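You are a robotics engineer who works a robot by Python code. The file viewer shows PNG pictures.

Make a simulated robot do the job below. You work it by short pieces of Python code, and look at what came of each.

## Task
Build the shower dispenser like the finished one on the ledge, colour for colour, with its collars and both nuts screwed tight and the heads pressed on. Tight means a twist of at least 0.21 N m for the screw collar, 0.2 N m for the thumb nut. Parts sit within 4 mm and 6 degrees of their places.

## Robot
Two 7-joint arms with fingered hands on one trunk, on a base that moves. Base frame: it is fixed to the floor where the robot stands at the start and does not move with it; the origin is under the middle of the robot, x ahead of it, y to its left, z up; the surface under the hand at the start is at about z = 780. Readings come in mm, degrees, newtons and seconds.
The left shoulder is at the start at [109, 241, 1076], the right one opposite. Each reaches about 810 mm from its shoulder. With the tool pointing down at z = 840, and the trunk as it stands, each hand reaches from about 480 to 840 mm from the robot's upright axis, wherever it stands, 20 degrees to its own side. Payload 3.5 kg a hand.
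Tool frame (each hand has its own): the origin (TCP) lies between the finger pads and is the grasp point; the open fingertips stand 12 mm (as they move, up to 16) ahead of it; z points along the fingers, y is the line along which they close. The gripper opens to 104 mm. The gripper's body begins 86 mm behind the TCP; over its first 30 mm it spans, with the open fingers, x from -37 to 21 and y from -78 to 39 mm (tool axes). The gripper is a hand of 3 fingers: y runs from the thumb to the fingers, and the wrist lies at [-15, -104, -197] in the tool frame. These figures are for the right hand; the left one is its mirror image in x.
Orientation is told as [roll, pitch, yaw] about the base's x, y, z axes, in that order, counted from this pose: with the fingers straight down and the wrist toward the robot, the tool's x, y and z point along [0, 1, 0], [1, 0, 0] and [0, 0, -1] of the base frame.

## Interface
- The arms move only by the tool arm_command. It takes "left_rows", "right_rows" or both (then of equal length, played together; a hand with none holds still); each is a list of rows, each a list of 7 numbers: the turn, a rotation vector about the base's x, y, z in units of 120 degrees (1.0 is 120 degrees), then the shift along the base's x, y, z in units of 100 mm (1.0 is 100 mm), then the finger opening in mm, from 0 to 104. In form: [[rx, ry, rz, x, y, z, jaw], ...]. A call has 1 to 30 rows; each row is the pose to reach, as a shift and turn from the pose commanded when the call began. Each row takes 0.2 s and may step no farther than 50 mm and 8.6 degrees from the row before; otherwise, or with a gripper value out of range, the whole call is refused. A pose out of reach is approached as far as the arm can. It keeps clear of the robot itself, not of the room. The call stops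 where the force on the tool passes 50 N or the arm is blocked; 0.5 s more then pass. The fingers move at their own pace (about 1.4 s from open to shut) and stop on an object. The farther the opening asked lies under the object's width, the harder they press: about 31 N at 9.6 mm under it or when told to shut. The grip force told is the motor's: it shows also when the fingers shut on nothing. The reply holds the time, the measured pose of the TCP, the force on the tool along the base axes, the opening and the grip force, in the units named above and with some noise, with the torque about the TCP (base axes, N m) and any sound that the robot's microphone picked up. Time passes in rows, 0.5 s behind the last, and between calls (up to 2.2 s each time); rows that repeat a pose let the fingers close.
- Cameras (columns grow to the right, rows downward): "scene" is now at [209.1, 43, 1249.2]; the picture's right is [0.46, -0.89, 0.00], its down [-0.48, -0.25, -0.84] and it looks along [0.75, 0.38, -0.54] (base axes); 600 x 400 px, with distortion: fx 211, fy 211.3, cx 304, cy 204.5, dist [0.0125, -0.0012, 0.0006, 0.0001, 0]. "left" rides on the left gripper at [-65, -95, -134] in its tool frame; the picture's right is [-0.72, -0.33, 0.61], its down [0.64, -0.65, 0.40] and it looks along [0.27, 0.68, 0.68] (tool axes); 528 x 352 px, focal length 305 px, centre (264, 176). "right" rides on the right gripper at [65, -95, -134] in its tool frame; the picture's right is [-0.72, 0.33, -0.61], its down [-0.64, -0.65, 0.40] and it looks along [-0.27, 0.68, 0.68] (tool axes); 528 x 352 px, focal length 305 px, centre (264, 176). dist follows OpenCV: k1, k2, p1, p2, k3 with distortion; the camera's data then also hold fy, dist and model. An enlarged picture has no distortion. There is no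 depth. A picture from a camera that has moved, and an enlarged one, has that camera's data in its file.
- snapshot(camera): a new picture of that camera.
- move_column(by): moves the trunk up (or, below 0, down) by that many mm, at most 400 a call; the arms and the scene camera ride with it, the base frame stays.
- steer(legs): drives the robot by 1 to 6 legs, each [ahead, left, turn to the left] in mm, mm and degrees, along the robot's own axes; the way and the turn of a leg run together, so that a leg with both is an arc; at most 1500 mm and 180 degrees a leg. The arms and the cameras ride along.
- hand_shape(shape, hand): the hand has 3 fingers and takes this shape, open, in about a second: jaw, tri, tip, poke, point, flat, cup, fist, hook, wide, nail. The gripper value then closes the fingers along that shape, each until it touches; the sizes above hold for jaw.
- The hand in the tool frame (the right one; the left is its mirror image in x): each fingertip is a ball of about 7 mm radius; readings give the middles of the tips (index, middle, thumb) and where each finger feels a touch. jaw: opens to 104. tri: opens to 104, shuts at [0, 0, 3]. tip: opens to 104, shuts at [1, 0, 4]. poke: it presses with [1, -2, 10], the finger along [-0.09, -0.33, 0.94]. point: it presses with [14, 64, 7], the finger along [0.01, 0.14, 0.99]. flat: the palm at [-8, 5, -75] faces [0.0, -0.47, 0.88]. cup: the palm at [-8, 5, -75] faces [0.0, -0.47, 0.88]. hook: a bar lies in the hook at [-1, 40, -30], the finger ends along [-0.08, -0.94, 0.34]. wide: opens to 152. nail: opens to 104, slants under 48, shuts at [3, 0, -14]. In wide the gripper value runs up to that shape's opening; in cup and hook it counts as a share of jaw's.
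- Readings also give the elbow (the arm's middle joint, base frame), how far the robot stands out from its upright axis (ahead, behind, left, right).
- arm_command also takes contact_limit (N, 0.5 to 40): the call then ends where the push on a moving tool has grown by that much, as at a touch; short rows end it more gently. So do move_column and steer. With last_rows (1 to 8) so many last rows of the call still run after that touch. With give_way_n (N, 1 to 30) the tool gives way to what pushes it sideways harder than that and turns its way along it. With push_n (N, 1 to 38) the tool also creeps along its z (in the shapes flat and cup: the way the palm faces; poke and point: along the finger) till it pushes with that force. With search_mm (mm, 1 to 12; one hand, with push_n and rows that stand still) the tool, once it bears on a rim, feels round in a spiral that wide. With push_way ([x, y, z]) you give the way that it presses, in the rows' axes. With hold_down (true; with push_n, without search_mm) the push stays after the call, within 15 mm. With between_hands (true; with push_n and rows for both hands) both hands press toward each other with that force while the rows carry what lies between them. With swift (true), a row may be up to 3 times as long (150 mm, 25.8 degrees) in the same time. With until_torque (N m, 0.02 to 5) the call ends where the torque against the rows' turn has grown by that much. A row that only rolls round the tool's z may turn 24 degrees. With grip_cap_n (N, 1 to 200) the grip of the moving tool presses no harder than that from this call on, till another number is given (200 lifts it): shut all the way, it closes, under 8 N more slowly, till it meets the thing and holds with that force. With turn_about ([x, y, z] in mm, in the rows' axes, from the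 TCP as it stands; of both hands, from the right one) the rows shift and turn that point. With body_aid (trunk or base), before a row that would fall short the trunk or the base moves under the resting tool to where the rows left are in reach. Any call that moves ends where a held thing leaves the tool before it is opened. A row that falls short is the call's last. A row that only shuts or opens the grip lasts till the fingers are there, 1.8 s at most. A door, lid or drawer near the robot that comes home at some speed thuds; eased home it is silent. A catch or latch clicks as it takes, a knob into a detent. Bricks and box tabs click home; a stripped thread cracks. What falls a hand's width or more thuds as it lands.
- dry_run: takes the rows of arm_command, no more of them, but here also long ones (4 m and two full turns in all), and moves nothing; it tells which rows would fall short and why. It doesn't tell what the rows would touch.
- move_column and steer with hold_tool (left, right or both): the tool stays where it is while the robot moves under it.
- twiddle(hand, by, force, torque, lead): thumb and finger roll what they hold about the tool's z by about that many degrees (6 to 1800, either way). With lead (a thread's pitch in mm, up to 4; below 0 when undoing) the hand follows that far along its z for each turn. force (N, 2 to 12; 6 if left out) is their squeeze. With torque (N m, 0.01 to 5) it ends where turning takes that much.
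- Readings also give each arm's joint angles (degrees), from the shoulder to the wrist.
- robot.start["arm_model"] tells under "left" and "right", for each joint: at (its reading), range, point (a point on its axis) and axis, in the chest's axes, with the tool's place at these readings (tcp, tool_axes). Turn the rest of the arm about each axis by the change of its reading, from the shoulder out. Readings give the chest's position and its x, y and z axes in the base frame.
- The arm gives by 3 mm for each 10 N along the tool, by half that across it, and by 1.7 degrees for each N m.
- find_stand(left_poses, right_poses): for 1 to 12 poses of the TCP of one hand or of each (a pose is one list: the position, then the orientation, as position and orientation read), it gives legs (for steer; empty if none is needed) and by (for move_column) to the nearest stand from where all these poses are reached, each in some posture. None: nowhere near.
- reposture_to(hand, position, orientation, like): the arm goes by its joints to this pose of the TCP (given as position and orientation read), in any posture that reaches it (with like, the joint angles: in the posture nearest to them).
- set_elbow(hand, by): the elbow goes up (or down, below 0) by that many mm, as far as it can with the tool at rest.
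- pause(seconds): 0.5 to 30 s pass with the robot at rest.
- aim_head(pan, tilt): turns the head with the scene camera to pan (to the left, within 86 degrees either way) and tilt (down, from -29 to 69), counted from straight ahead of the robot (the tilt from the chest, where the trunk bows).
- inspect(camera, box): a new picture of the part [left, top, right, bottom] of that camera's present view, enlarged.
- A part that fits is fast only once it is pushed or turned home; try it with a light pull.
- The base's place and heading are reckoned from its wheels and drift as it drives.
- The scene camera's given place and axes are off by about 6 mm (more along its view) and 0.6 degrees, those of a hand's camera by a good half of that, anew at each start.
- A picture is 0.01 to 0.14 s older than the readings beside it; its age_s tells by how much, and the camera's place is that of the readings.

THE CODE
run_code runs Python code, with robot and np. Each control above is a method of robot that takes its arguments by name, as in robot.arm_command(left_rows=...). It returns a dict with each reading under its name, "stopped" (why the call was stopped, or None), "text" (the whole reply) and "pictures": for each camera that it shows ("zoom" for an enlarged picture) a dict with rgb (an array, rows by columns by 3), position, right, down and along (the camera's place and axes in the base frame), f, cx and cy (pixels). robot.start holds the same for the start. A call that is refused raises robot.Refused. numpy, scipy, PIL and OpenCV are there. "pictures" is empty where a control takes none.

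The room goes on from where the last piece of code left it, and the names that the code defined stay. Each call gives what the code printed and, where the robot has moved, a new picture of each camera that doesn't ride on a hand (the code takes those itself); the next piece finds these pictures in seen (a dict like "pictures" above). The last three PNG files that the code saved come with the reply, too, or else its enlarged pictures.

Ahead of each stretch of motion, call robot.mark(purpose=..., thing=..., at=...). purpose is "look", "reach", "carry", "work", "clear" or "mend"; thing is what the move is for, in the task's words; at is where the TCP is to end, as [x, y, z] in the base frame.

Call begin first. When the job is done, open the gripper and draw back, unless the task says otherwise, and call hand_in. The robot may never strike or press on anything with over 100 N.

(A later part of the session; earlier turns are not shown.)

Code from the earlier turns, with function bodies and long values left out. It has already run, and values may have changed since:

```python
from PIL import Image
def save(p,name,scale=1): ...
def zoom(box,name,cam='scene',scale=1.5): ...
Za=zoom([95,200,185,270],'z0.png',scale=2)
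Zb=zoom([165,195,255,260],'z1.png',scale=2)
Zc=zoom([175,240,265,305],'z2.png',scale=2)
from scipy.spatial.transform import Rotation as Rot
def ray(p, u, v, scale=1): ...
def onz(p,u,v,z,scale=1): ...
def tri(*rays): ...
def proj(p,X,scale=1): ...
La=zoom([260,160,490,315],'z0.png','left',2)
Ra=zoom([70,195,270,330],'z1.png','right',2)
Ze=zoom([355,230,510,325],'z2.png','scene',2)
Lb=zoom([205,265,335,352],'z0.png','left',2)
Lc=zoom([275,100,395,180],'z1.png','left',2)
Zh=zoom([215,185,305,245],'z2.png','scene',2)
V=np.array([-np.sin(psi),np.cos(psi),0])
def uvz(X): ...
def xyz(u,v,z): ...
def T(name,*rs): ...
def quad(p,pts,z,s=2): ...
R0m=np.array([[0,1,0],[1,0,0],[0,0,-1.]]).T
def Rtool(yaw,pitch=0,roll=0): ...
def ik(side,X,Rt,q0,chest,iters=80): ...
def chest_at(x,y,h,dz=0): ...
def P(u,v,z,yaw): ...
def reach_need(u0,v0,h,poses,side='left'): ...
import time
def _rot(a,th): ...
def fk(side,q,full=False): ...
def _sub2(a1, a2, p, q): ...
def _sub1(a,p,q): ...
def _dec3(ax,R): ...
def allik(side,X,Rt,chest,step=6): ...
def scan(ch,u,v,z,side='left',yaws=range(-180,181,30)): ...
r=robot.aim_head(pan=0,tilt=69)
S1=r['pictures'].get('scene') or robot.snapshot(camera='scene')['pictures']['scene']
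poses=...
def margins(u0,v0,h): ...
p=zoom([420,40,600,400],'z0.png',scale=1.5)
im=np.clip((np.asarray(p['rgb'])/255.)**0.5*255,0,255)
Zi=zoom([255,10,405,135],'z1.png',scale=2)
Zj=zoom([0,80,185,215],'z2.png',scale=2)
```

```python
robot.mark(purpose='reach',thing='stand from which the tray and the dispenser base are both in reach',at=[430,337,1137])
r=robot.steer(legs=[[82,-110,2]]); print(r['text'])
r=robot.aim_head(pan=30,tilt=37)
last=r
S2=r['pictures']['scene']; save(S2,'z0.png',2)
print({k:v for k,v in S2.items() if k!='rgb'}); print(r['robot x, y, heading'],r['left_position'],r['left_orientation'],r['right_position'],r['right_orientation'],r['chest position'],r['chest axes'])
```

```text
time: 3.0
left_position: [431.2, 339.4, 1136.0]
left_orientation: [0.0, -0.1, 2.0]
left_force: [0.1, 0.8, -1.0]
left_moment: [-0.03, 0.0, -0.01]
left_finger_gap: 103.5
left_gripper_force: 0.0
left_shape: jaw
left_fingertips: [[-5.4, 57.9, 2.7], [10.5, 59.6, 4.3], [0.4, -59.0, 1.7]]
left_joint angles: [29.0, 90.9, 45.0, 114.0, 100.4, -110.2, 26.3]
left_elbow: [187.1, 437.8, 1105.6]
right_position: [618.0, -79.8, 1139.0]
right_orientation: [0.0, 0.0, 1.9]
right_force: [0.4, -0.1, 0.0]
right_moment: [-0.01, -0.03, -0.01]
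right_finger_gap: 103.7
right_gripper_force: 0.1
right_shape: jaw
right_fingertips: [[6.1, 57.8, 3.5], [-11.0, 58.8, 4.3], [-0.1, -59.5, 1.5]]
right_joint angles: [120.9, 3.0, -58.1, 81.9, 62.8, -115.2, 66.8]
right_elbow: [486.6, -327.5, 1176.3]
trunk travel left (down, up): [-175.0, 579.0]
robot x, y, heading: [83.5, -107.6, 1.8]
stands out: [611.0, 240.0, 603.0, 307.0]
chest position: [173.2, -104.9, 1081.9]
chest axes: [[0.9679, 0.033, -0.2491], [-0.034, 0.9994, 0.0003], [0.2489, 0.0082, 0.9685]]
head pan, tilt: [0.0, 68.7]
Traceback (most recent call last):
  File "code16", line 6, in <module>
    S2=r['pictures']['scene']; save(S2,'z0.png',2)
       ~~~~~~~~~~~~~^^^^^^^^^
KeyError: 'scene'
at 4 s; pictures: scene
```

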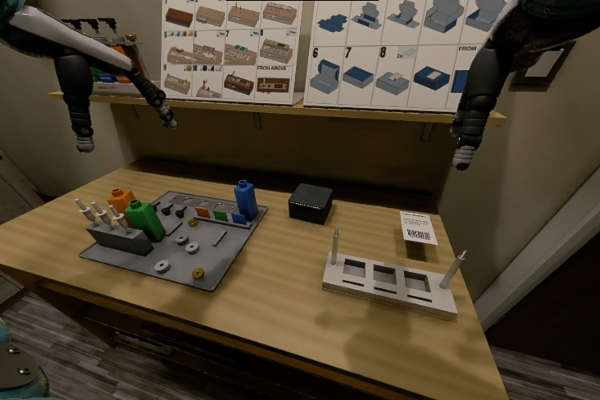

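```python
print(r['text'])
S2=seen['scene']; print({k:v for k,v in S2.items() if k!='rgb'})
PICS={}
def show(p,name,scale=2,gamma=0.7):
    im=np.clip((np.asarray(p['rgb'])/255.)**gamma*255,0,255).astype(np.uint8)
    im=Image.fromarray(im); im=im.resize((int(im.width*scale),int(im.height*scale)),Image.LANCZOS); im.save(name)
EPOCH=1
def zm(key,cam,box,name=None,gamma=0.7):
    r=robot.inspect(camera=cam,box=[float(b) for b in box]) if box is not None else robot.snapshot(camera=cam)
    p=dict(r['pictures']['zoom' if box is not None else cam]); p['cam']=cam; p['epoch']=EPOCH; PICS[key]=p
    if name: show(p,name,2,gamma)
    return p
for k,p,c in [('Za',Za,'scene'),('Zb',Zb,'scene'),('Zc',Zc,'scene'),('Ze',Ze,'scene'),('Zh',Zh,'scene'),('Zi',Zi,'scene'),('Zj',Zj,'scene'),('La',La,'left'),('Lb',Lb,'left'),('Lc',Lc,'left'),('Ra',Ra,'right')]:
    PICS[k]=dict(p,cam=c,epoch=0)
zm('s1','scene',[318,222,473,325],'z0.png')
zm('s2','scene',[150,175,270,255],'z1.png')
zm('l1','left',None,'z2.png')
```

```text
time: 4.4
left_position: [431.2, 339.4, 1136.1]
left_orientation: [0.0, -0.1, 2.0]
left_force: [0.1, 0.4, 1.0]
left_moment: [-0.03, 0.02, 0.05]
left_finger_gap: 103.5
left_gripper_force: 0.0
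left_shape: jaw
left_fingertips: [[-5.4, 57.9, 2.7], [10.5, 59.6, 4.3], [0.4, -59.0, 1.7]]
left_joint angles: [29.0, 90.9, 45.0, 114.0, 100.4, -110.2, 26.3]
left_elbow: [188.4, 437.5, 1104.4]
right_position: [618.1, -79.9, 1139.2]
right_orientation: [0.0, 0.0, 1.9]
right_force: [1.1, 0.6, 0.0]
right_moment: [0.01, 0.01, -0.02]
right_finger_gap: 103.7
right_gripper_force: 0.1
right_shape: jaw
right_fingertips: [[6.1, 57.8, 3.5], [-11.0, 58.8, 4.3], [-0.1, -59.5, 1.5]]
right_joint angles: [120.9, 3.0, -58.1, 81.9, 62.8, -115.2, 66.8]
right_elbow: [486.6, -327.5, 1176.3]
trunk travel left (down, up): [-175.0, 579.0]
robot x, y, heading: [83.8, -108.1, 1.9]
stands out: [611.0, 240.0, 603.0, 307.0]
chest position: [173.4, -105.1, 1081.9]
chest axes: [[0.968, 0.0331, -0.2489], [-0.0342, 0.9994, 0.0], [0.2488, 0.0085, 0.9685]]
head pan, tilt: [29.9, 36.9]
{'position': array([ 287.2,  -55.8, 1242.6]), 'right': array([ 0.53, -0.85,  0.  ]), 'down': array([-0.51, -0.32, -0.8 ]), 'along': array([ 0.68,  0.42, -0.6 ]), 'f': 211.0, 'cx': 304.0, 'cy': 204.5, 'fy': 211.3, 'dist': array([ 0.01, -0.  ,  0.  ,  0.  ,  0.  ]), 'model': 'radial', 'age_s': 0.051}
at 4 s; pictures: z0.png, z1.png, z2.png
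```

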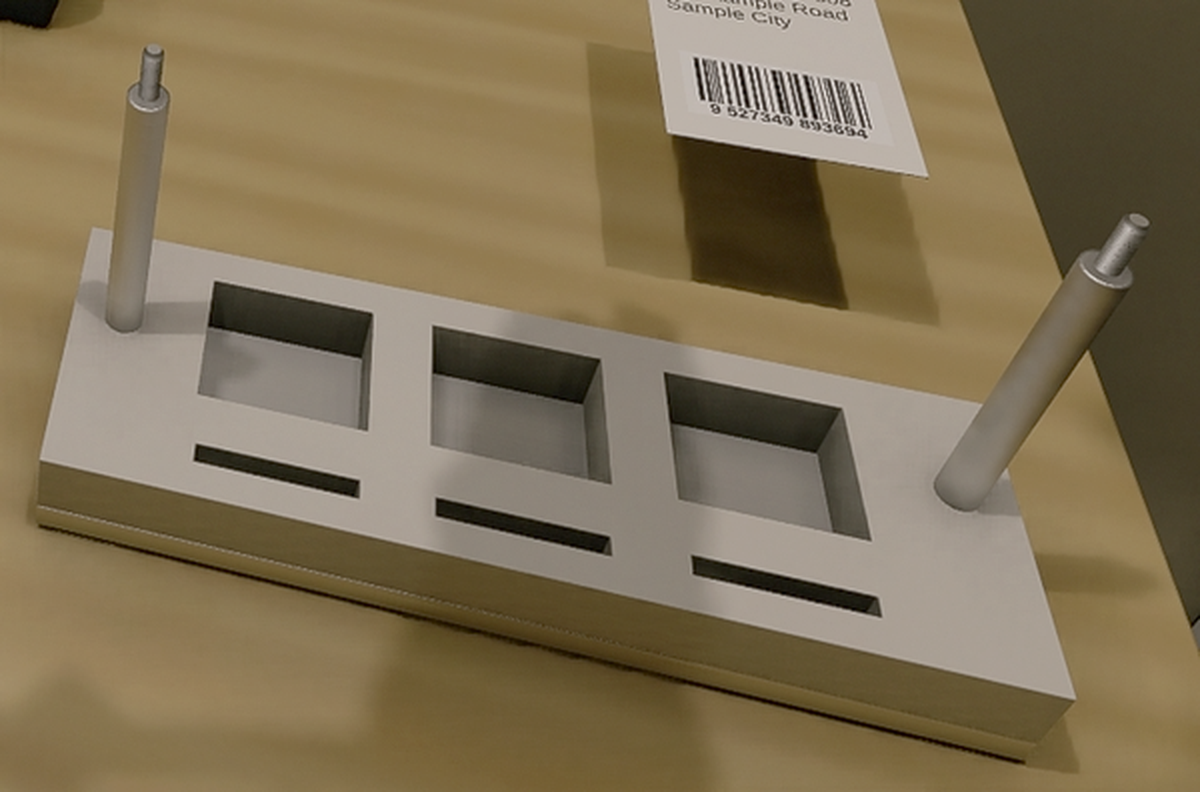

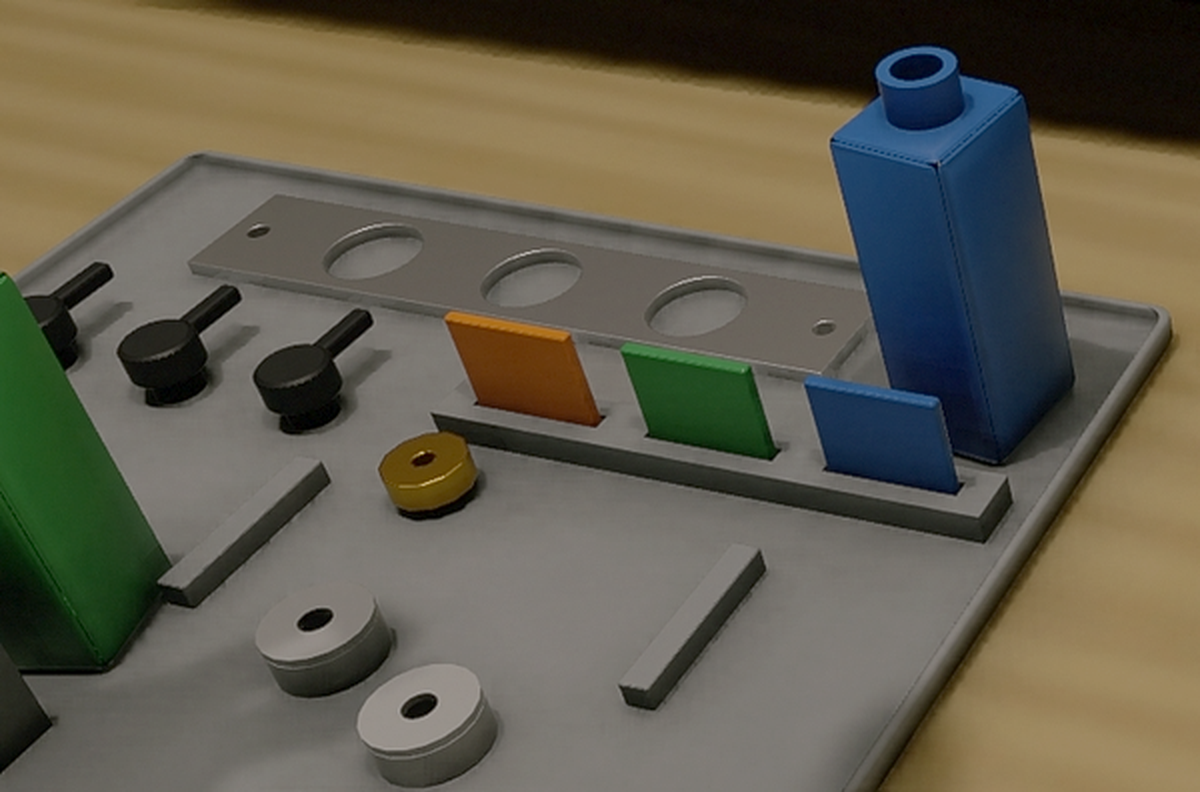

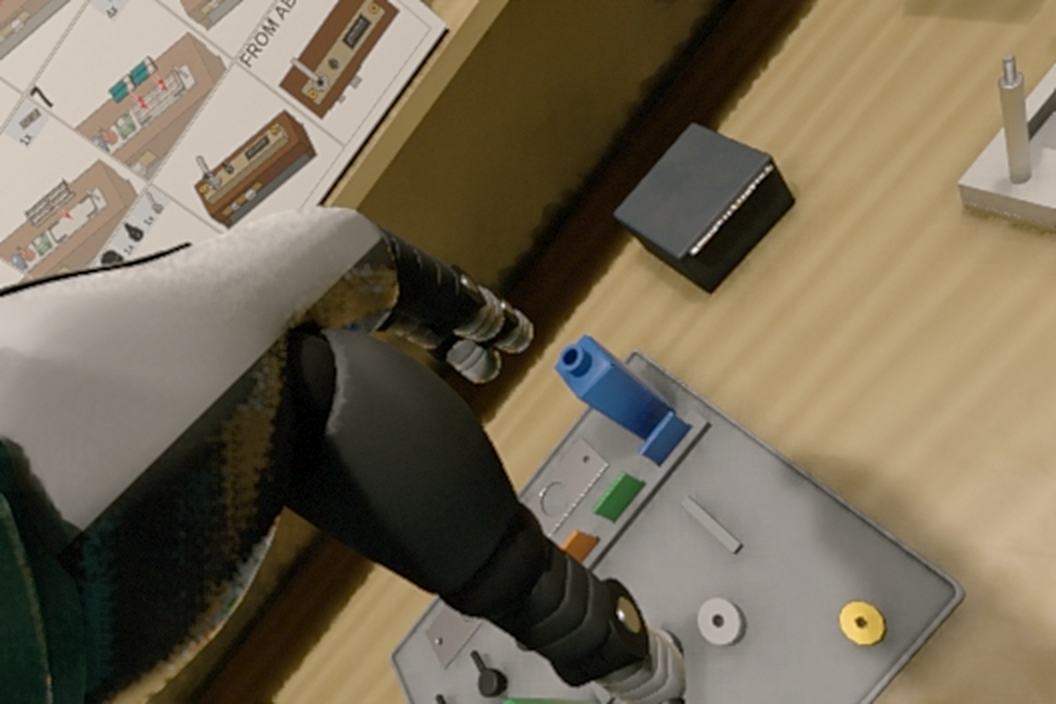

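```python
zm('l2','left',[255,160,445,325],'z0.png')
zm('l3','left',[435,15,528,125],'z1.png')
zm('r1','right',[20,215,230,352],'z2.png')
```

```text
at 4 s; pictures: z0.png, z1.png, z2.png
```

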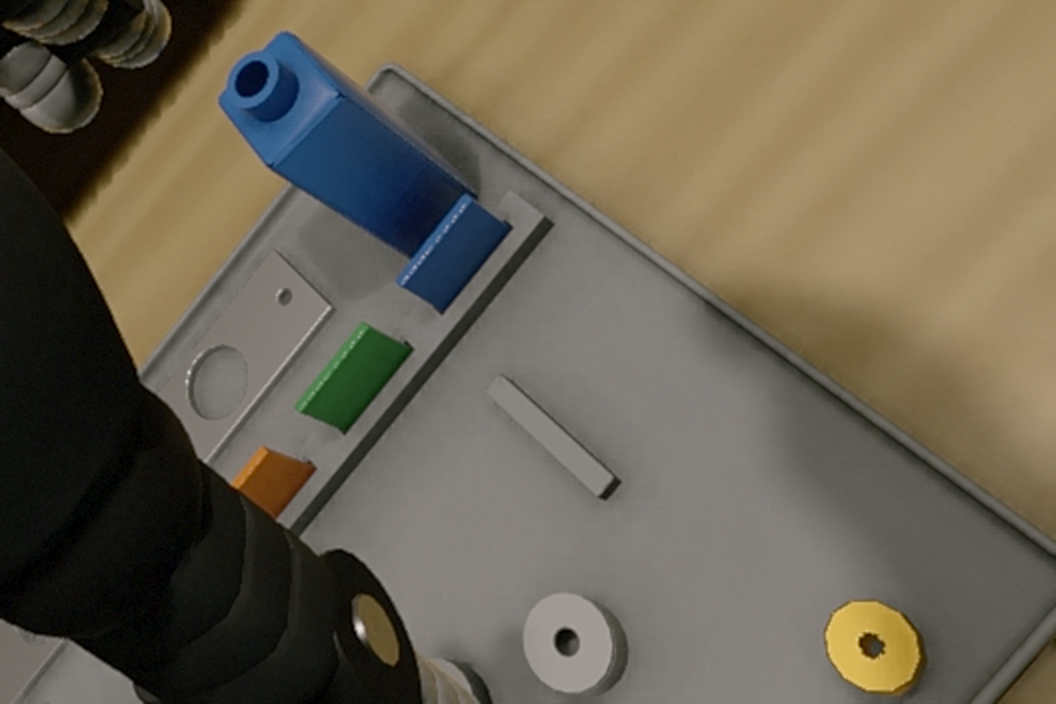

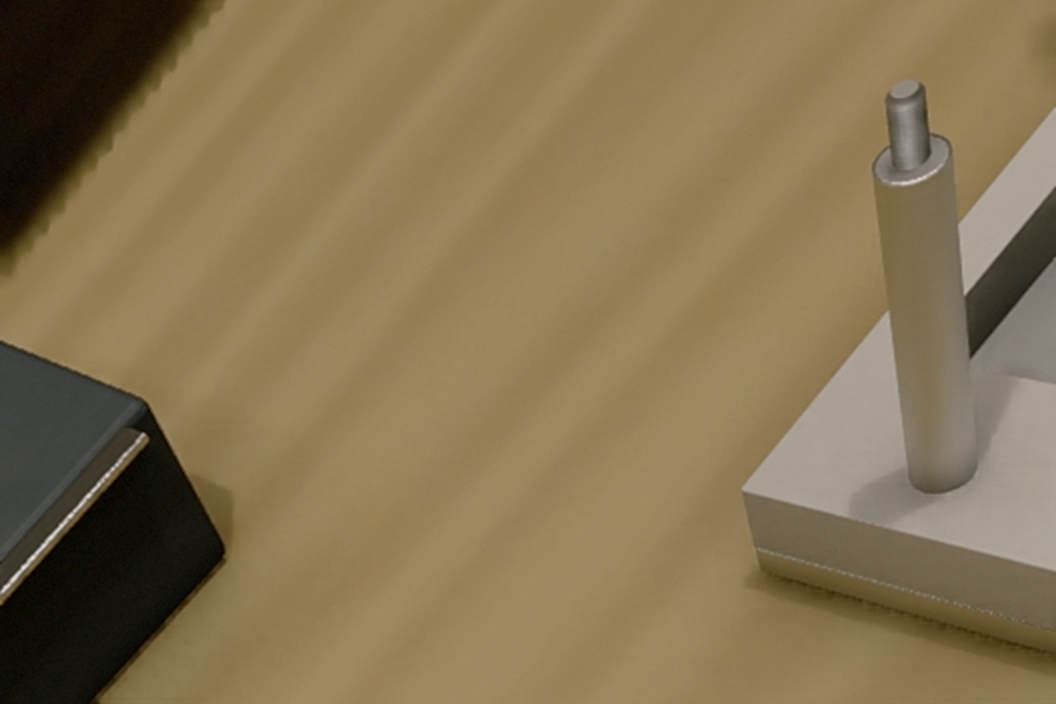

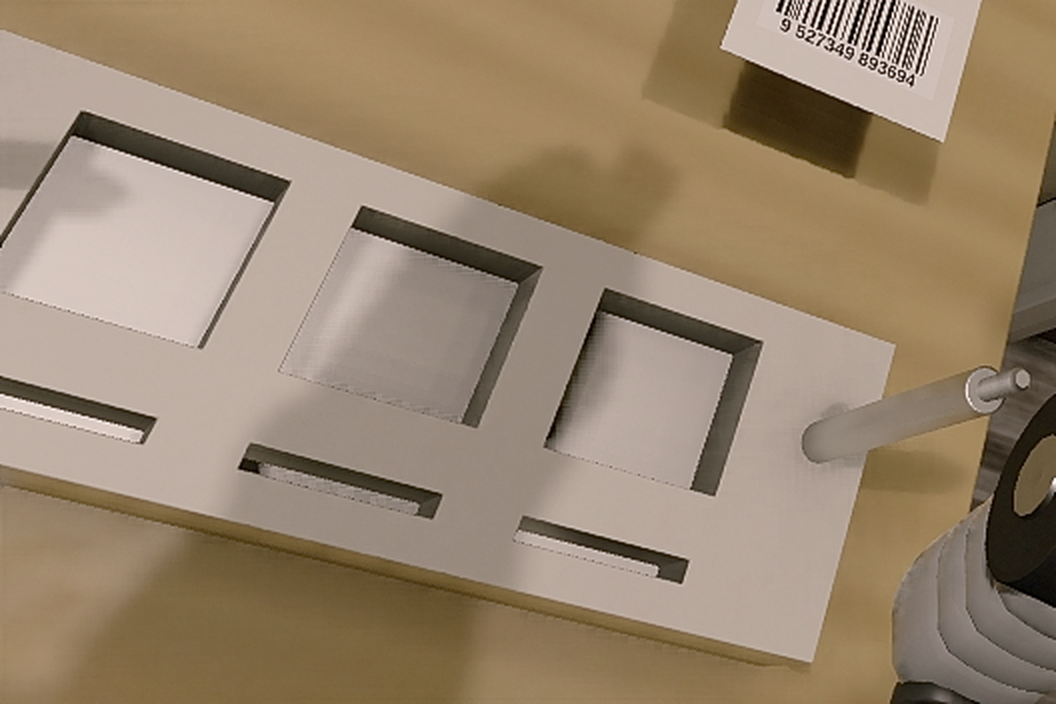

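```python
from scipy.optimize import least_squares
OBS={}
def ob(pic,**kw):
    for k,v in kw.items(): OBS[(pic,k)]=v
ob('Ra',bTL=(213,82),bFL=(70,399),bTR=(977,366),p1TL=(344,173),p1TR=(504,230),p1FR=(460,373),p1FL=(288,319),p2TL=(559,251),p2TR=(702,301),p2FR=(670,438),p2FL=(519,393),p3TL=(750,319),p3TR=(876,365),p3FL=(722,455),s1TL=(269,382),s1TR=(436,431),s1FR=(431,452),s1FL=(260,405),s2TL=(506,452),s2FR=(648,515),s3TL=(713,513),tipL=(364,68),shL=(339,95))
ob('Ze',bTL=(68,268),bFL=(82,498),bTR=(955,382),bFR=(1117,656),p1TL=(200,313),p1TR=(361,333),p1FR=(388,448),p1FL=(216,423),p2TL=(420,342),p2TR=(587,363),p2FR=(632,482),p2FL=(452,457),p3TL=(649,373),p3TR=(822,394),p3FL=(699,492),p3FR=(887,519),s1TL=(229,472),s1TR=(396,497),s1FR=(399,514),s1FL=(230,489),s2TL=(472,508),s2FR=(653,552),s3TL=(726,545),s3FR=(919,591),tipL=(188,81),shL=(178,128),tipR=(1142,187),shR=(1111,238))
ob('Zi',bTL=(202,505),bFL=(263,682),bFR=(956,511),p1TL=(317,501),p1TR=(441,473),p1FR=(477,555),p1FL=(347,585),p2TL=(487,462),p2TR=(610,434),p2FR=(649,515),p3TL=(654,423),p3TR=(773,396),p3FR=(817,473),s1TL=(365,618),s1FR=(492,601),s2TL=(542,576),s2FR=(666,559),s3TL=(715,534),s3FR=(837,517),tipL=(213,231),tipR=(962,70))
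ob('s1',bTL=(92,228),bFL=(41,459),bFR=(1075,699),p1TL=(214,281),p1TR=(373,313),p1FR=(368,431),p1FL=(198,394),p2TL=(433,325),p2TR=(601,359),p2FR=(611,484),p2FL=(431,444),p3TL=(664,372),p3TR=(842,407),p3FR=(872,541),p3FL=(679,499),s1TL=(196,444),s1TR=(359,481),s1FR=(360,498),s1FL=(194,461),s2TL=(436,498),s2TR=(610,537),s2FR=(612,556),s2FL=(436,516),s3TL=(691,555),s3TR=(877,597),s3FR=(882,617),s3FL=(693,574),tipL=(153,49),shL=(148,96),tipR=(1136,221),shR=(1106,270))
ob('r1',bTR=(895,345),bFR=(812,663),p1TL=(80,111),p1TR=(291,181),p1FR=(202,349),p2TL=(361,206),p2TR=(543,267),p2FR=(476,427),p2FL=(279,371),p3TL=(605,289),p3TR=(763,342),p3FR=(715,495),p3FL=(545,447),s1TR=(158,417),s1FR=(144,444),s2TL=(250,443),s2TR=(442,493),s2FR=(434,519),s2FL=(237,470),s3TL=(523,516),s3TR=(689,559),s3FR=(683,583),s3FL=(514,540),tipR=(1021,379),shR=(984,391))
ob('l3',bTL=(742,489),tipL=(905,90),shL=(912,161))
ob('La',c1=(434,435),c2=(572,352),c3=(695,575),n2=(893,304),n1=(277,360),hR=(244,87),h3=(177,178),h2=(86,298),head3=(134,456),plFR=(297,91),plBR=(232,46))
ob('Zc',c1=(486,201),c2=(648,300),c3=(322,548),n2=(802,613))
ob('Zb',n1=(694,542),hR=(1149,356),h3=(983,338),h2=(765,314),h1=(554,291),hL=(399,272),head3=(503,436),plFL=(318,315),plBL=(411,227))
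ob('Zj',c1=(550,425),c2=(691,434),c3=(590,620),n2=(887,537),n1=(516,298),hR=(747,87),hL=(161,216),head3=(325,286),rackFR=(990,143),plFL=(121,262),plBL=(140,183))
ob('Zh',blueN=(731,163),rackFR=(817,749),hR=(536,517),plBR=(609,472),plFR=(547,578))
ob('Lc',blueN=(298,164),rackFR=(864,463),plBR=(302,616))
ob('s2',c1=(315,619),c2=(419,706),n1=(424,459),hR=(823,326),h3=(696,306),h2=(531,277),h1=(373,251),hL=(258,231),head3=(293,364),head2=(157,340),blueN=(917,67),rackFR=(979,516),plFL=(189,262),plBL=(277,195))
ob('l2',c2=(566,641),n2=(872,645),hR=(284,296),h3=(216,382),blueN=(252,78),rackFR=(544,217),plFR=(331,306),plBR=(277,251))
CAL={c:np.zeros(6) for c in ('scene','left','right')}; EP=np.zeros(6); PTS={}
def corr(p,cal=None,ep=None):
    cal=CAL if cal is None else cal; ep=EP if ep is None else ep
    c=cal[p['cam']]; R=np.array([p['right'],p['down'],p['along']],float).T
    pos=np.array(p['position'],float)+R@c[:3]; R=R@Rot.from_rotvec(np.radians(c[3:])).as_matrix()
    if p['epoch']==0:
        Re=Rot.from_rotvec(np.radians(ep[3:])).as_matrix(); pos=Re@pos+ep[:3]; R=Re@R
    q=dict(p); q.update(position=pos,right=R[:,0],down=R[:,1],along=R[:,2]); return q
def C(key): return corr(PICS[key])
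def BA(verbose=True):
    global EP
    names=sorted({k for _,k in OBS}); names=[n for n in names if sum(1 for _,k in OBS if k==n)>=2]
    for n in names:
        if n not in PTS: PTS[n]=tri(*[ray(C(p),*uv,2) for (p,k),uv in OBS.items() if k==n])[0]
    idx={n:i for i,n in enumerate(names)}; bypic={}
    for (p,k),uv in OBS.items():
        if k in idx: bypic.setdefault(p,[]).append((idx[k],uv))
    pk=list(bypic)
    groups=[[n for n in names if n[0] in 'bps' and n[-2:] in('TL','TR','FL','FR') and not n.startswith('pl')],[n for n in names if n in('hL','hR','h1','h2','h3') or n.startswith('pl')],[n for n in names if n in('c1','c2','c3')],[n for n in names if n in('n1','n2')],[n for n in names if n in('tipL','tipR')],[n for n in names if n in('shL','shR')]]
    def res(x,det=False):
        cal={c:x[6*i:6*i+6] for i,c in enumerate(('scene','left','right'))}; ep=x[18:24]; P=x[24:].reshape(-1,3); out=[];D={}
        for p in pk:
            q=corr(PICS[p],cal,ep); ii=[i for i,_ in bypic[p]]; uv=np.array([u for _,u in bypic[p]],float)
            d=np.linalg.norm(P[ii]-q['position'],axis=1)[:,None]
            e=(proj(q,P[ii],2)-uv); mm=d/(2*q['f']); sig=np.sqrt((1.0*mm)**2+0.2**2)
            out.append((e*mm/sig).ravel()); D[p]=(e*mm,ii)
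        if det: return D
        out+= [cal['scene'][:3]/5,cal['scene'][3:]/0.5,cal['left'][:3]/2.5,cal['left'][3:]/0.3,cal['right'][:3]/2.5,cal['right'][3:]/0.3,ep/np.array([5,5,1,0.1,0.1,0.5])]
        for g in groups:
            if g: z=P[[idx[n] for n in g],2]; out.append((z-z.mean())/0.15)
        for a,b in (('tipL','shL'),('tipR','shR')): out.append((P[idx[a],:2]-P[idx[b],:2])/0.15)
        return np.concatenate(out)
    x0=np.r_[CAL['scene'],CAL['left'],CAL['right'],EP,np.array([PTS[n] for n in names]).ravel()]
    s=least_squares(res,x0,loss='soft_l1',f_scale=2.0,x_scale='jac',max_nfev=30)
    x=s.x
    for i,c in enumerate(('scene','left','right')): CAL[c]=x[6*i:6*i+6]
    EP=x[18:24]
    for n in names: PTS[n]=x[24+3*idx[n]:27+3*idx[n]]
    if verbose:
        sd=np.sqrt(np.diag(np.linalg.inv(s.jac.T@s.jac)))
        for i,c in enumerate(('scene','left','right')): print(c,CAL[c],'sd',sd[6*i:6*i+6])
        print('EP',EP,'sd pt',sd[24+3*idx['p2TL']:27+3*idx['p2TL']],sd[24+3*idx['h3']:27+3*idx['h3']])
        for p,(e,ii) in res(x,True).items():
            n=np.linalg.norm(e,axis=1); print(p,'rms %.2f'%np.sqrt((n**2).mean()),'max',names[ii[n.argmax()]],'%.2f'%n.max(),'mean',e.mean(0))
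t=time.time();BA();print(time.time()-t)
for n in sorted(PTS): print(n,uvz(PTS[n]))
```

```text
scene [ 9.28 -7.3   4.45  0.06 -0.62  0.29] sd [1.36 0.8  1.06 0.1  0.05 0.06]
left [-5.15 -2.54 -9.04  0.53 -0.16 -0.14] sd [2.45 2.02 1.72 0.14 0.18 0.1 ]
right [ 9.97 -1.78 -4.54  0.63 -0.3  -0.01] sd [1.95 1.92 1.7  0.18 0.11 0.08]
EP [-0.8   1.18  0.42  0.04  0.04  0.03] sd pt [3.63 1.6  3.73] [3.51 4.95 3.96]
Ra rms 0.34 max s1FR 0.62 mean [-0.21 -0.04]
Ze rms 0.37 max bTR 0.82 mean [ 0.13 -0.01]
Zi rms 0.44 max tipR 0.98 mean [ 0.04 -0.05]
s1 rms 0.28 max p3TR 0.52 mean [-0.12 -0.01]
r1 rms 0.30 max bTR 0.52 mean [0.19 0.03]
l3 rms 0.70 max bTL 1.19 mean [0.28 0.33]
La rms 0.77 max n2 1.41 mean [-0.14 -0.37]
Zc rms 0.22 max n2 0.27 mean [-0.12  0.16]
Zb rms 0.24 max hL 0.47 mean [-0.04  0.04]
Zj rms 1.97 max rackFR 6.18 mean [-0.18  0.46]
Zh rms 0.39 max rackFR 0.81 mean [-0.01  0.21]
Lc rms 0.66 max rackFR 1.05 mean [-0.09 -0.41]
s2 rms 0.49 max head3 0.96 mean [ 0.15 -0.13]
l2 rms 1.00 max hR 1.45 mean [0.11 0.73]
6.723344326019287
bFL [ 548.78 -100.3   817.97]
bFR [ 551.91 -371.8   817.97]
bTL [639.83 -98.8  817.96]
bTR [ 642.74 -370.82  818.01]
blueN [744.78 189.69 922.77]
c1 [590.85 327.78 801.3 ]
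c2 [570.47 274.69 801.34]
c3 [497.9  307.5  801.31]
h1 [763.3  454.92 791.58]
h2 [764.79 386.36 791.59]
h3 [765.75 317.12 791.58]
hL [762.96 506.85 791.58]
hR [766.6  265.7  791.57]
head3 [683.41 414.88 806.57]
n1 [660.8  346.46 800.39]
n2 [502.95 203.91 800.42]
p1FL [ 583.74 -141.76  817.98]
p1FR [ 584.16 -192.12  817.97]
p1TL [ 627.77 -141.16  818.02]
p1TR [ 628.62 -191.45  817.98]
p2FL [ 584.33 -210.39  818.01]
p2FR [ 585.05 -260.61  817.97]
p2TL [ 628.58 -209.8   818.01]
p2TR [ 629.4  -260.24  817.99]
p3FL [ 585.27 -279.18  817.98]
p3FR [ 585.88 -329.42  817.96]
p3TL [ 629.4  -278.57  818.  ]
p3TR [ 630.15 -328.72  818.02]
plBL [785.48 518.55 791.58]
plBR [788.63 253.42 791.58]
plFL [739.84 517.79 791.59]
plFR [742.87 252.89 791.56]
rackFR [686.39 161.18 797.76]
s1FL [ 560.29 -143.55  817.97]
s1FR [ 561.07 -191.03  817.95]
s1TL [ 566.38 -143.58  817.97]
s1TR [ 567.   -190.9   817.94]
s2FL [ 560.91 -212.17  818.  ]
s2FR [ 561.77 -259.59  817.94]
s2TL [ 567.08 -212.11  817.96]
s2TR [ 567.78 -259.24  817.96]
s3FL [ 562.01 -280.67  817.98]
s3FR [ 562.61 -328.18  817.95]
s3TL [ 567.88 -280.67  817.98]
s3TR [ 568.55 -327.91  817.96]
shL [ 605.41 -115.16  916.93]
shR [ 607.66 -355.16  916.93]
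tipL [ 605.37 -115.13  935.2 ]
tipR [ 607.75 -355.04  935.28]
at 4 s; pictures: none, as the robot has not moved
```

```python
PICS['S2']=dict(S2,cam='scene',epoch=1)
o1,d1=ray(C('S2'),300,106);o2,d2=ray(C('l1'),420,62,2)
A=np.array([[uvz(d1)[0],-uvz(d2)[0]],[d1[2],-d2[2]]]);s=np.linalg.solve(A,(uvz(o2)-uvz(o1))[[0,2]]);print('ledge edge',uvz(o1+s[0]*d1))
ST=dict(r)
def pose(h,r=None):
    r=r or ST; o=r[h+'_orientation']; return np.array(r[h+'_position'],float),Rtool(o[2],o[1],o[0])
CMD={h:pose(h) for h in('left','right')}; JAW={'left':104,'right':104}
def brief(r,h='left'):
    X,R=pose(h,r); o=r[h+'_orientation']
    print('t',r['time'],h,'uvz',uvz(X).round(1),'rpy',o,'F',uvz(r[h+'_force']).round(1),'M',uvz(r[h+'_moment']).round(2),'gap',r[h+'_finger_gap'],'grip',r[h+'_gripper_force'],'stop:',r['stopped'])
    std={'time','trunk travel left (down, up)','robot x, y, heading','stands out','chest position','chest axes','head pan, tilt'}
    for l in r['text'].split('\n'):
        k=l.split(':')[0]
        if k in std or k.split('_',1)[-1] in('position','orientation','force','moment','finger_gap','gripper_force','shape','fingertips','joint angles','elbow') : continue
        print('   ',l)
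def upd(r,h='left',quiet=False):
    global ST
    ST=dict(r)
    if not quiet: brief(r,h)
    return r
def path(h,wps,step=40,astep=7.5,ease=True,blend=35,n=None):
    # wps: list of (X,R,jaw); returns poses along a corner-rounded path
    P=[(CMD[h][0],CMD[h][1],JAW[h])]+[(np.array(w[0],float),w[1],w[2]) for w in wps]
    Xs=[];Q=[];J=[]
    for a,b in zip(P[:-1],P[1:]):
        rv=Rot.from_matrix(b[1]@a[1].T).as_rotvec(); L=max(np.linalg.norm(b[0]-a[0]),np.degrees(np.linalg.norm(rv))*step/astep,1)
        for s in np.arange(0,1,1/np.ceil(L)):
            Xs.append(a[0]+s*(b[0]-a[0]));Q.append((Rot.from_rotvec(rv*s)*Rot.from_matrix(a[1])).as_quat());J.append(a[2]+s*(b[2]-a[2]))
    Xs.append(P[-1][0]);Q.append(Rot.from_matrix(P[-1][1]).as_quat());J.append(P[-1][2])
    Q=np.array(Q)
    for i in range(1,len(Q)):
        if Q[i]@Q[i-1]<0: Q[i]*=-1
    A=np.c_[np.array(Xs),Q,J]; N=len(A); B=A.copy()
    if len(P)>2:
        for i in range(N):
            w=min(blend,i,N-1-i); B[i]=A[i-w:i+w+1].mean(0)
    rr=Rot.from_quat(B[:,3:7])
    ds=np.maximum(np.linalg.norm(np.diff(B[:,:3],axis=0),axis=1)/step,np.degrees((rr[1:]*rr[:-1].inv()).magnitude())/astep)+1e-6
    S=np.r_[0,np.cumsum(ds)]; tot=S[-1]
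    if n is None: n=max(2 if ease else 1,int(np.ceil(tot+(2 if ease else 0))))
    w=np.ones(n)
    if ease and n>=3:
        w[0]=0.4;w[-1]=0.3
        if n>=5: w[1]=0.8;w[-2]=0.65
    ss=np.cumsum(w)/w.sum()*tot
    out=[]
    for s in ss:
        b=np.array([np.interp(s,S,B[:,k]) for k in range(8)]); out.append((b[:3],Rot.from_quat(b[3:7]).as_matrix(),b[7]))
    return out
def torows(h,ps,base=None):
    X0,R0_=base or CMD[h]; rows=[];prev=np.zeros(3)
    for X,R,j in ps:
        rv=Rot.from_matrix(R@R0_.T).as_rotvec(); n=np.linalg.norm(rv)
        if n>1e-6:
            alt=rv-2*np.pi*rv/n
            if np.linalg.norm(alt-prev)<np.linalg.norm(rv-prev): rv=alt
        prev=rv; rows.append([*map(float,np.degrees(rv)/120),*map(float,(X-X0)/100),float(np.clip(j,0,104))])
    return rows
def run(ps,h='left',other=None,quiet=False,**kw):
    args={h+'_rows':torows(h,ps)}; oh='right' if h=='left' else 'left'
    if other: args[oh+'_rows']=torows(oh,other)
    r=robot.arm_command(**args,**kw); upd(r,h,quiet)
    for hh,pp in((h,ps),(oh,other)):
        if pp:
            X,R=pose(hh); JAW[hh]=pp[-1][2]
            if r['stopped'] or any(k in kw for k in('push_n','give_way_n')) or np.linalg.norm(X-pp[-1][0])>6: CMD[hh]=(X,R)
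            else: CMD[hh]=(pp[-1][0].copy(),pp[-1][1].copy())
    return r
def dry(ps,h='left',other=None):
    args={h+'_rows':torows(h,ps)}; oh='right' if h=='left' else 'left'
    if other: args[oh+'_rows']=torows(oh,other)
    print(len(ps),'rows:',robot.dry_run(**args)['text'])
def RT(yaw,lean=0):
    # yaw from the table's ahead; lean: wrist leans toward +u
    return Rot.from_rotvec(V*np.radians(lean)).as_matrix()@Rtool(yaw+16.3)
# right hand parking pose: camera looks at the base from the front right
camP=xyz(400,-665,1050); tgt=xyz(600,-236,890); dv=(tgt-camP)/np.linalg.norm(tgt-camP)
cr,cd,ca=np.array([-0.72,0.33,-0.61]),np.array([-0.64,-0.65,0.40]),np.array([-0.27,0.68,0.68])
chest=(np.array(ST['chest position']),np.array(ST['chest axes']).T)
for px in [(130,150),(130,100),(200,80),(110,220)]:
    dt=ca+cr*(px[0]-264)/305+cd*(px[1]-176)/305; dt/=np.linalg.norm(dt)
    R1=Rot.align_vectors([dv],[dt])[0].as_matrix()
    best=[]
    for sp in range(0,360,15):
        R=Rot.from_rotvec(dv*np.radians(sp)).as_matrix()@R1; X=camP-R@np.array([65,-95,-134])
        rpy=Rot.from_matrix(R@R0m.T).as_euler('xyz',degrees=True)
        if R[2,2]>-0.2: continue
        s=[s for s in allik('right',X,R,chest,15) if s[0][5]<0]
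        if s:
            q,m,el=max(s,key=lambda s:s[1].min()); print(px,sp,uvz(X).round(),rpy.round(),q.round(),round(m.min()),el.round(),'camdown z %.2f'%(R@cd)[2])
```

```text
ledge edge [ 880.09   45.96 1111.35]
(130, 150) 90 [ 477. -508. 1075.] [-75.   1. 137.] [  53.   58.   -3.  101.  133.  -83. -126.] 31 [ 334. -594.  968.] camdown z 0.52
(130, 150) 105 [ 495. -518. 1072.] [-66. -10. 131.] [  59.   57.   -9.   95.  132.  -82. -114.] 32 [ 347. -592.  979.] camdown z 0.30
(130, 150) 120 [ 511. -529. 1064.] [-56. -21. 124.] [  64.   57.  -15.   90.  132.  -82. -102.] 32 [ 357. -588.  987.] camdown z 0.06
(130, 150) 135 [ 524. -539. 1051.] [-44. -29. 114.] [ 67.  56. -19.  84. 131. -81. -91.] 33 [ 366. -584.  992.] camdown z -0.19
(130, 150) 150 [ 533. -549. 1034.] [-28. -36. 101.] [ 69.  55. -23.  79. 130. -81. -80.] 34 [ 372. -581.  995.] camdown z -0.42
(130, 150) 165 [ 536. -558. 1016.] [-11. -38.  85.] [ 70.  55. -25.  75. 129. -81. -69.] 34 [ 376. -578.  994.] camdown z -0.62
(130, 150) 180 [ 535. -565.  996.] [  7. -38.  69.] [ 69.  54. -26.  72. 128. -82. -57.] 33 [ 376. -576.  990.] camdown z -0.77
(130, 150) 195 [ 529. -569.  977.] [ 23. -33.  55.] [ 67.  54. -26.  70. 126. -82. -45.] 33 [ 373. -577.  984.] camdown z -0.88
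(130, 150) 210 [ 518. -571.  959.] [ 37. -25.  44.] [ 63.  55. -25.  71. 125. -82. -33.] 33 [ 365. -578.  976.] camdown z -0.92
(130, 150) 225 [ 504. -570.  943.] [ 49. -16.  35.] [ 58.  55. -22.  72. 124. -83. -19.] 32 [ 354. -582.  966.] camdown z -0.89
(130, 150) 240 [ 487. -566.  932.] [58. -5. 28.] [ 52.  56. -18.  76. 122. -83.  -5.] 32 [ 338. -586.  956.] camdown z -0.81
(130, 150) 255 [ 468. -560.  925.] [66.  7. 24.] [ 45.  57. -12.  80. 121. -84.  10.] 31 [ 320. -591.  947.] camdown z -0.66
(130, 150) 270 [ 449. -552.  924.] [73. 19. 20.] [ 43.  67. -22.  85. 132. -76.  20.] 32 [ 294. -616.  979.] camdown z -0.48
(130, 100) 90 [ 497. -523. 1088.] [-77.  -2. 129.] [  51.   58.   -1.  101.  130.  -76. -123.] 34 [ 329. -595.  965.] camdown z 0.51
(130, 100) 105 [ 516. -535. 1078.] [-67. -12. 123.] [  57.   58.   -7.   96.  128.  -75. -110.] 36 [ 342. -593.  976.] camdown z 0.29
(130, 100) 120 [ 531. -548. 1063.] [-56. -21. 115.] [ 62.  57. -13.  91. 126. -75. -98.] 38 [ 353. -590.  984.] camdown z 0.05
(130, 100) 135 [ 542. -560. 1044.] [-42. -28. 104.] [ 66.  57. -17.  85. 124. -76. -86.] 39 [ 362. -586.  990.] camdown z -0.19
(130, 100) 150 [ 546. -570. 1022.] [-26. -32.  92.] [ 68.  56. -21.  81. 122. -78. -75.] 37 [ 368. -583.  993.] camdown z -0.41
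(130, 100) 165 [ 545. -578.  999.] [ -9. -33.  78.] [ 69.  55. -24.  76. 120. -79. -64.] 36 [ 373. -580.  993.] camdown z -0.59
(130, 100) 180 [ 538. -583.  976.] [  7. -30.  64.] [ 69.  55. -25.  73. 119. -82. -53.] 33 [ 374. -578.  991.] camdown z -0.74
(130, 100) 195 [ 526. -586.  954.] [ 22. -25.  53.] [ 76.  62. -45.  71. 131. -76. -46.] 33 [ 362. -595. 1018.] camdown z -0.82
(130, 100) 210 [ 509. -584.  936.] [ 34. -17.  43.] [ 73.  62. -44.  71. 129. -78. -34.] 35 [ 356. -596. 1010.] camdown z -0.85
(130, 100) 225 [ 488. -580.  923.] [45. -7. 36.] [ 68.  63. -41.  72. 129. -80. -20.] 35 [ 347. -599. 1002.] camdown z -0.81
(130, 100) 240 [ 466. -573.  915.] [55.  3. 31.] [ 62.  64. -37.  75. 129. -82.  -7.] 33 [ 333. -604.  994.] camdown z -0.72
(130, 100) 255 [ 444. -563.  913.] [64. 14. 28.] [ 54.  66. -31.  79. 129. -84.   8.] 31 [ 317. -610.  987.] camdown z -0.57
(130, 100) 270 [ 422. -551.  916.] [73. 26. 26.] [ 45.  67. -24.  84. 130. -85.  23.] 30 [ 298. -615.  980.] camdown z -0.37
(200, 80) 90 [ 514. -532. 1071.] [-78.   8. 121.] [  49.   57.    1.  107.  117.  -72. -123.] 37 [ 325. -595.  959.] camdown z 0.63
(200, 80) 105 [ 528. -544. 1057.] [-66.  -1. 117.] [  56.   57.   -6.  102.  115.  -74. -110.] 41 [ 340. -592.  971.] camdown z 0.42
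(200, 80) 120 [ 538. -555. 1039.] [-54.  -8. 111.] [  70.   67.  -30.   96.  125.  -67. -104.] 39 [ 333. -612. 1023.] camdown z 0.19
(200, 80) 135 [ 542. -564. 1018.] [-41. -15. 104.] [ 76.  65. -37.  89. 124. -71. -92.] 40 [ 347. -606. 1029.] camdown z -0.04
(200, 80) 150 [ 540. -572.  997.] [-27. -19.  95.] [ 80.  63. -43.  83. 124. -74. -82.] 40 [ 358. -600. 1033.] camdown z -0.27
(200, 80) 165 [ 533. -576.  976.] [-12. -21.  85.] [ 82.  61. -47.  78. 125. -78. -72.] 37 [ 367. -594. 1033.] camdown z -0.47
(200, 80) 180 [ 522. -578.  956.] [  3. -21.  75.] [ 82.  60. -49.  73. 126. -82. -61.] 33 [ 373. -590. 1030.] camdown z -0.63
(200, 80) 195 [ 506. -577.  939.] [ 18. -18.  65.] [ 81.  59. -50.  70. 127. -85. -51.] 30 [ 375. -587. 1024.] camdown z -0.75
(200, 80) 210 [ 487. -573.  927.] [ 31. -13.  56.] [ 78.  59. -49.  69. 128. -88. -39.] 27 [ 372. -587. 1016.] camdown z -0.80
(200, 80) 225 [ 467. -566.  920.] [44. -6. 49.] [ 74.  60. -47.  69. 130. -90. -27.] 25 [ 364. -590. 1007.] camdown z -0.80
(200, 80) 240 [ 446. -557.  918.] [56.  2. 44.] [ 68.  61. -44.  71. 132. -92. -14.] 23 [ 352. -595.  998.] camdown z -0.73
(200, 80) 255 [ 426. -546.  922.] [67. 11. 41.] [ 61.  63. -39.  75. 135. -92.  -1.] 23 [ 335. -602.  989.] camdown z -0.61
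(110, 220) 75 [ 427. -491. 1053.] [-76.  16. 153.] [  52.   69.  -11.  104.  144.  -89. -151.] 20 [ 303. -621. 1004.] camdown z 0.68
(110, 220) 90 [ 444. -494. 1064.] [-71.   2. 149.] [  56.   57.   -6.   99.  138.  -94. -129.] 21 [ 341. -593.  974.] camdown z 0.50
(110, 220) 105 [ 462. -501. 1069.] [-65. -11. 144.] [  62.   57.  -12.   93.  140.  -92. -117.] 23 [ 353. -589.  983.] camdown z 0.28
(110, 220) 120 [ 480. -509. 1070.] [-57. -23. 137.] [  66.   56.  -18.   87.  141.  -90. -106.] 23 [ 363. -586.  990.] camdown z 0.05
(110, 220) 135 [ 497. -518. 1066.] [-47. -34. 127.] [ 69.  56. -22.  82. 142. -88. -95.] 22 [ 371. -582.  995.] camdown z -0.20
(110, 220) 150 [ 511. -528. 1058.] [-33. -43. 113.] [ 66.  46. -10.  77. 130. -92. -78.] 23 [ 393. -553.  968.] camdown z -0.43
(110, 220) 165 [ 523. -538. 1045.] [-14. -48.  95.] [ 66.  46. -11.  73. 129. -90. -67.] 25 [ 393. -551.  967.] camdown z -0.64
(110, 220) 180 [ 530. -547. 1030.] [  7. -49.  74.] [ 65.  46. -11.  71. 128. -87. -56.] 28 [ 391. -552.  962.] camdown z -0.80
(110, 220) 195 [ 533. -555. 1012.] [ 27. -45.  55.] [ 62.  46. -11.  70. 126. -85. -45.] 30 [ 384. -553.  955.] camdown z -0.92
(110, 220) 210 [ 531. -562.  993.] [ 43. -37.  39.] [ 58.  47.  -9.  71. 123. -83. -32.] 32 [ 374. -555.  945.] camdown z -0.97
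(110, 220) 225 [ 525. -565.  975.] [ 54. -26.  29.] [ 53.  47.  -6.  73. 120. -81. -18.] 34 [ 360. -559.  933.] camdown z -0.96
(110, 220) 240 [ 514. -567.  958.] [ 63. -15.  21.] [ 47.  48.  -2.  77. 117. -80.  -3.] 35 [ 344. -562.  921.] camdown z -0.89
(110, 220) 255 [ 500. -565.  944.] [69. -2. 15.] [ 42.  57. -11.  82. 125. -71.   7.] 39 [ 312. -592.  942.] camdown z -0.76
(110, 220) 270 [ 484. -561.  934.] [74. 11. 11.] [ 34.  58.  -4.  87. 121. -71.  24.] 43 [ 292. -596.  935.] camdown z -0.58
at 4 s; pictures: none, as the robot has not moved
```

```python
pl=path('left',[(xyz(743,190,1005),RT(-7),80)],n=14)
pr=path('right',[(xyz(560,-430,1100),Rtool(28,-15,8),104),(xyz(529,-569,977),Rtool(55,-33,23),104)],n=14)
dry(pl,'left',pr)
```

```text
14 rows: every row is in reach
left fingertips at the last pose, as now bent (base frame): [[717.0, 396.0, 1002.0], [715.0, 413.0, 1001.0], [601.0, 383.0, 1003.0]]
right fingertips at the last pose, as now bent (base frame): [[690.0, -354.0, 1008.0], [705.0, -359.0, 1003.0], [639.0, -437.0, 944.0]]
at 4 s; pictures: scene
```

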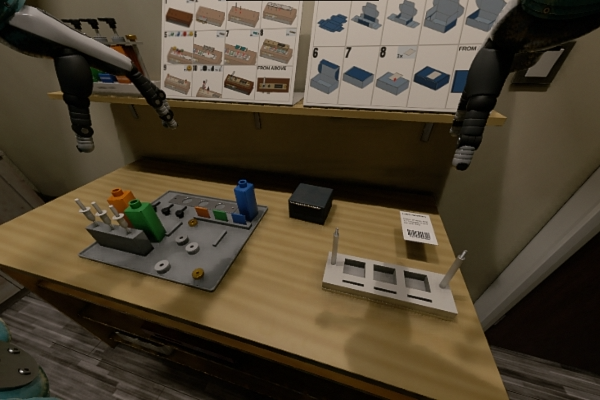

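```python
robot.mark(purpose='reach',thing='blue bottle',at=list(map(float,xyz(743,190,885))))
r=run(pl,'left',pr); brief(r,'right'); print(r['left_joint angles'],r['right_joint angles'],r['chest position'])
zm('l4','left',None,'z0.png')
zm('r2','right',None,'z1.png')
zm('s3','scene',[45,15,165,95],'z2.png')
```

```text
t 7.7 left uvz [ 743.1  190.6 1007.1] rpy [0.1, 0.1, 9.0] F [0.2 0.  0.6] M [ 0.   -0.03 -0.03] gap 79.6 grip 0.0 stop: None
    left joints allow a turn about the tool's z of: [70.0, -110.0]
    right joints allow a turn about the tool's z of: [200.0, -40.0]
t 7.7 right uvz [ 528.3 -569.1  975. ] rpy [23.1, -33.1, 54.9] F [ 0.2 -0.2  0.1] M [ 0.03 -0.03  0.  ] gap 103.7 grip 0.0 stop: None
    left joints allow a turn about the tool's z of: [70.0, -110.0]
    right joints allow a turn about the tool's z of: [200.0, -40.0]
[-17.1, 117.0, 32.5, 85.2, 100.4, -55.0, 20.7] [70.4, 58.6, -35.8, 71.4, 133.5, -77.3, -48.4] [173.2, -105.0, 1082.2]
at 8 s; pictures: scene, z0.png, z1.png, z2.png
```

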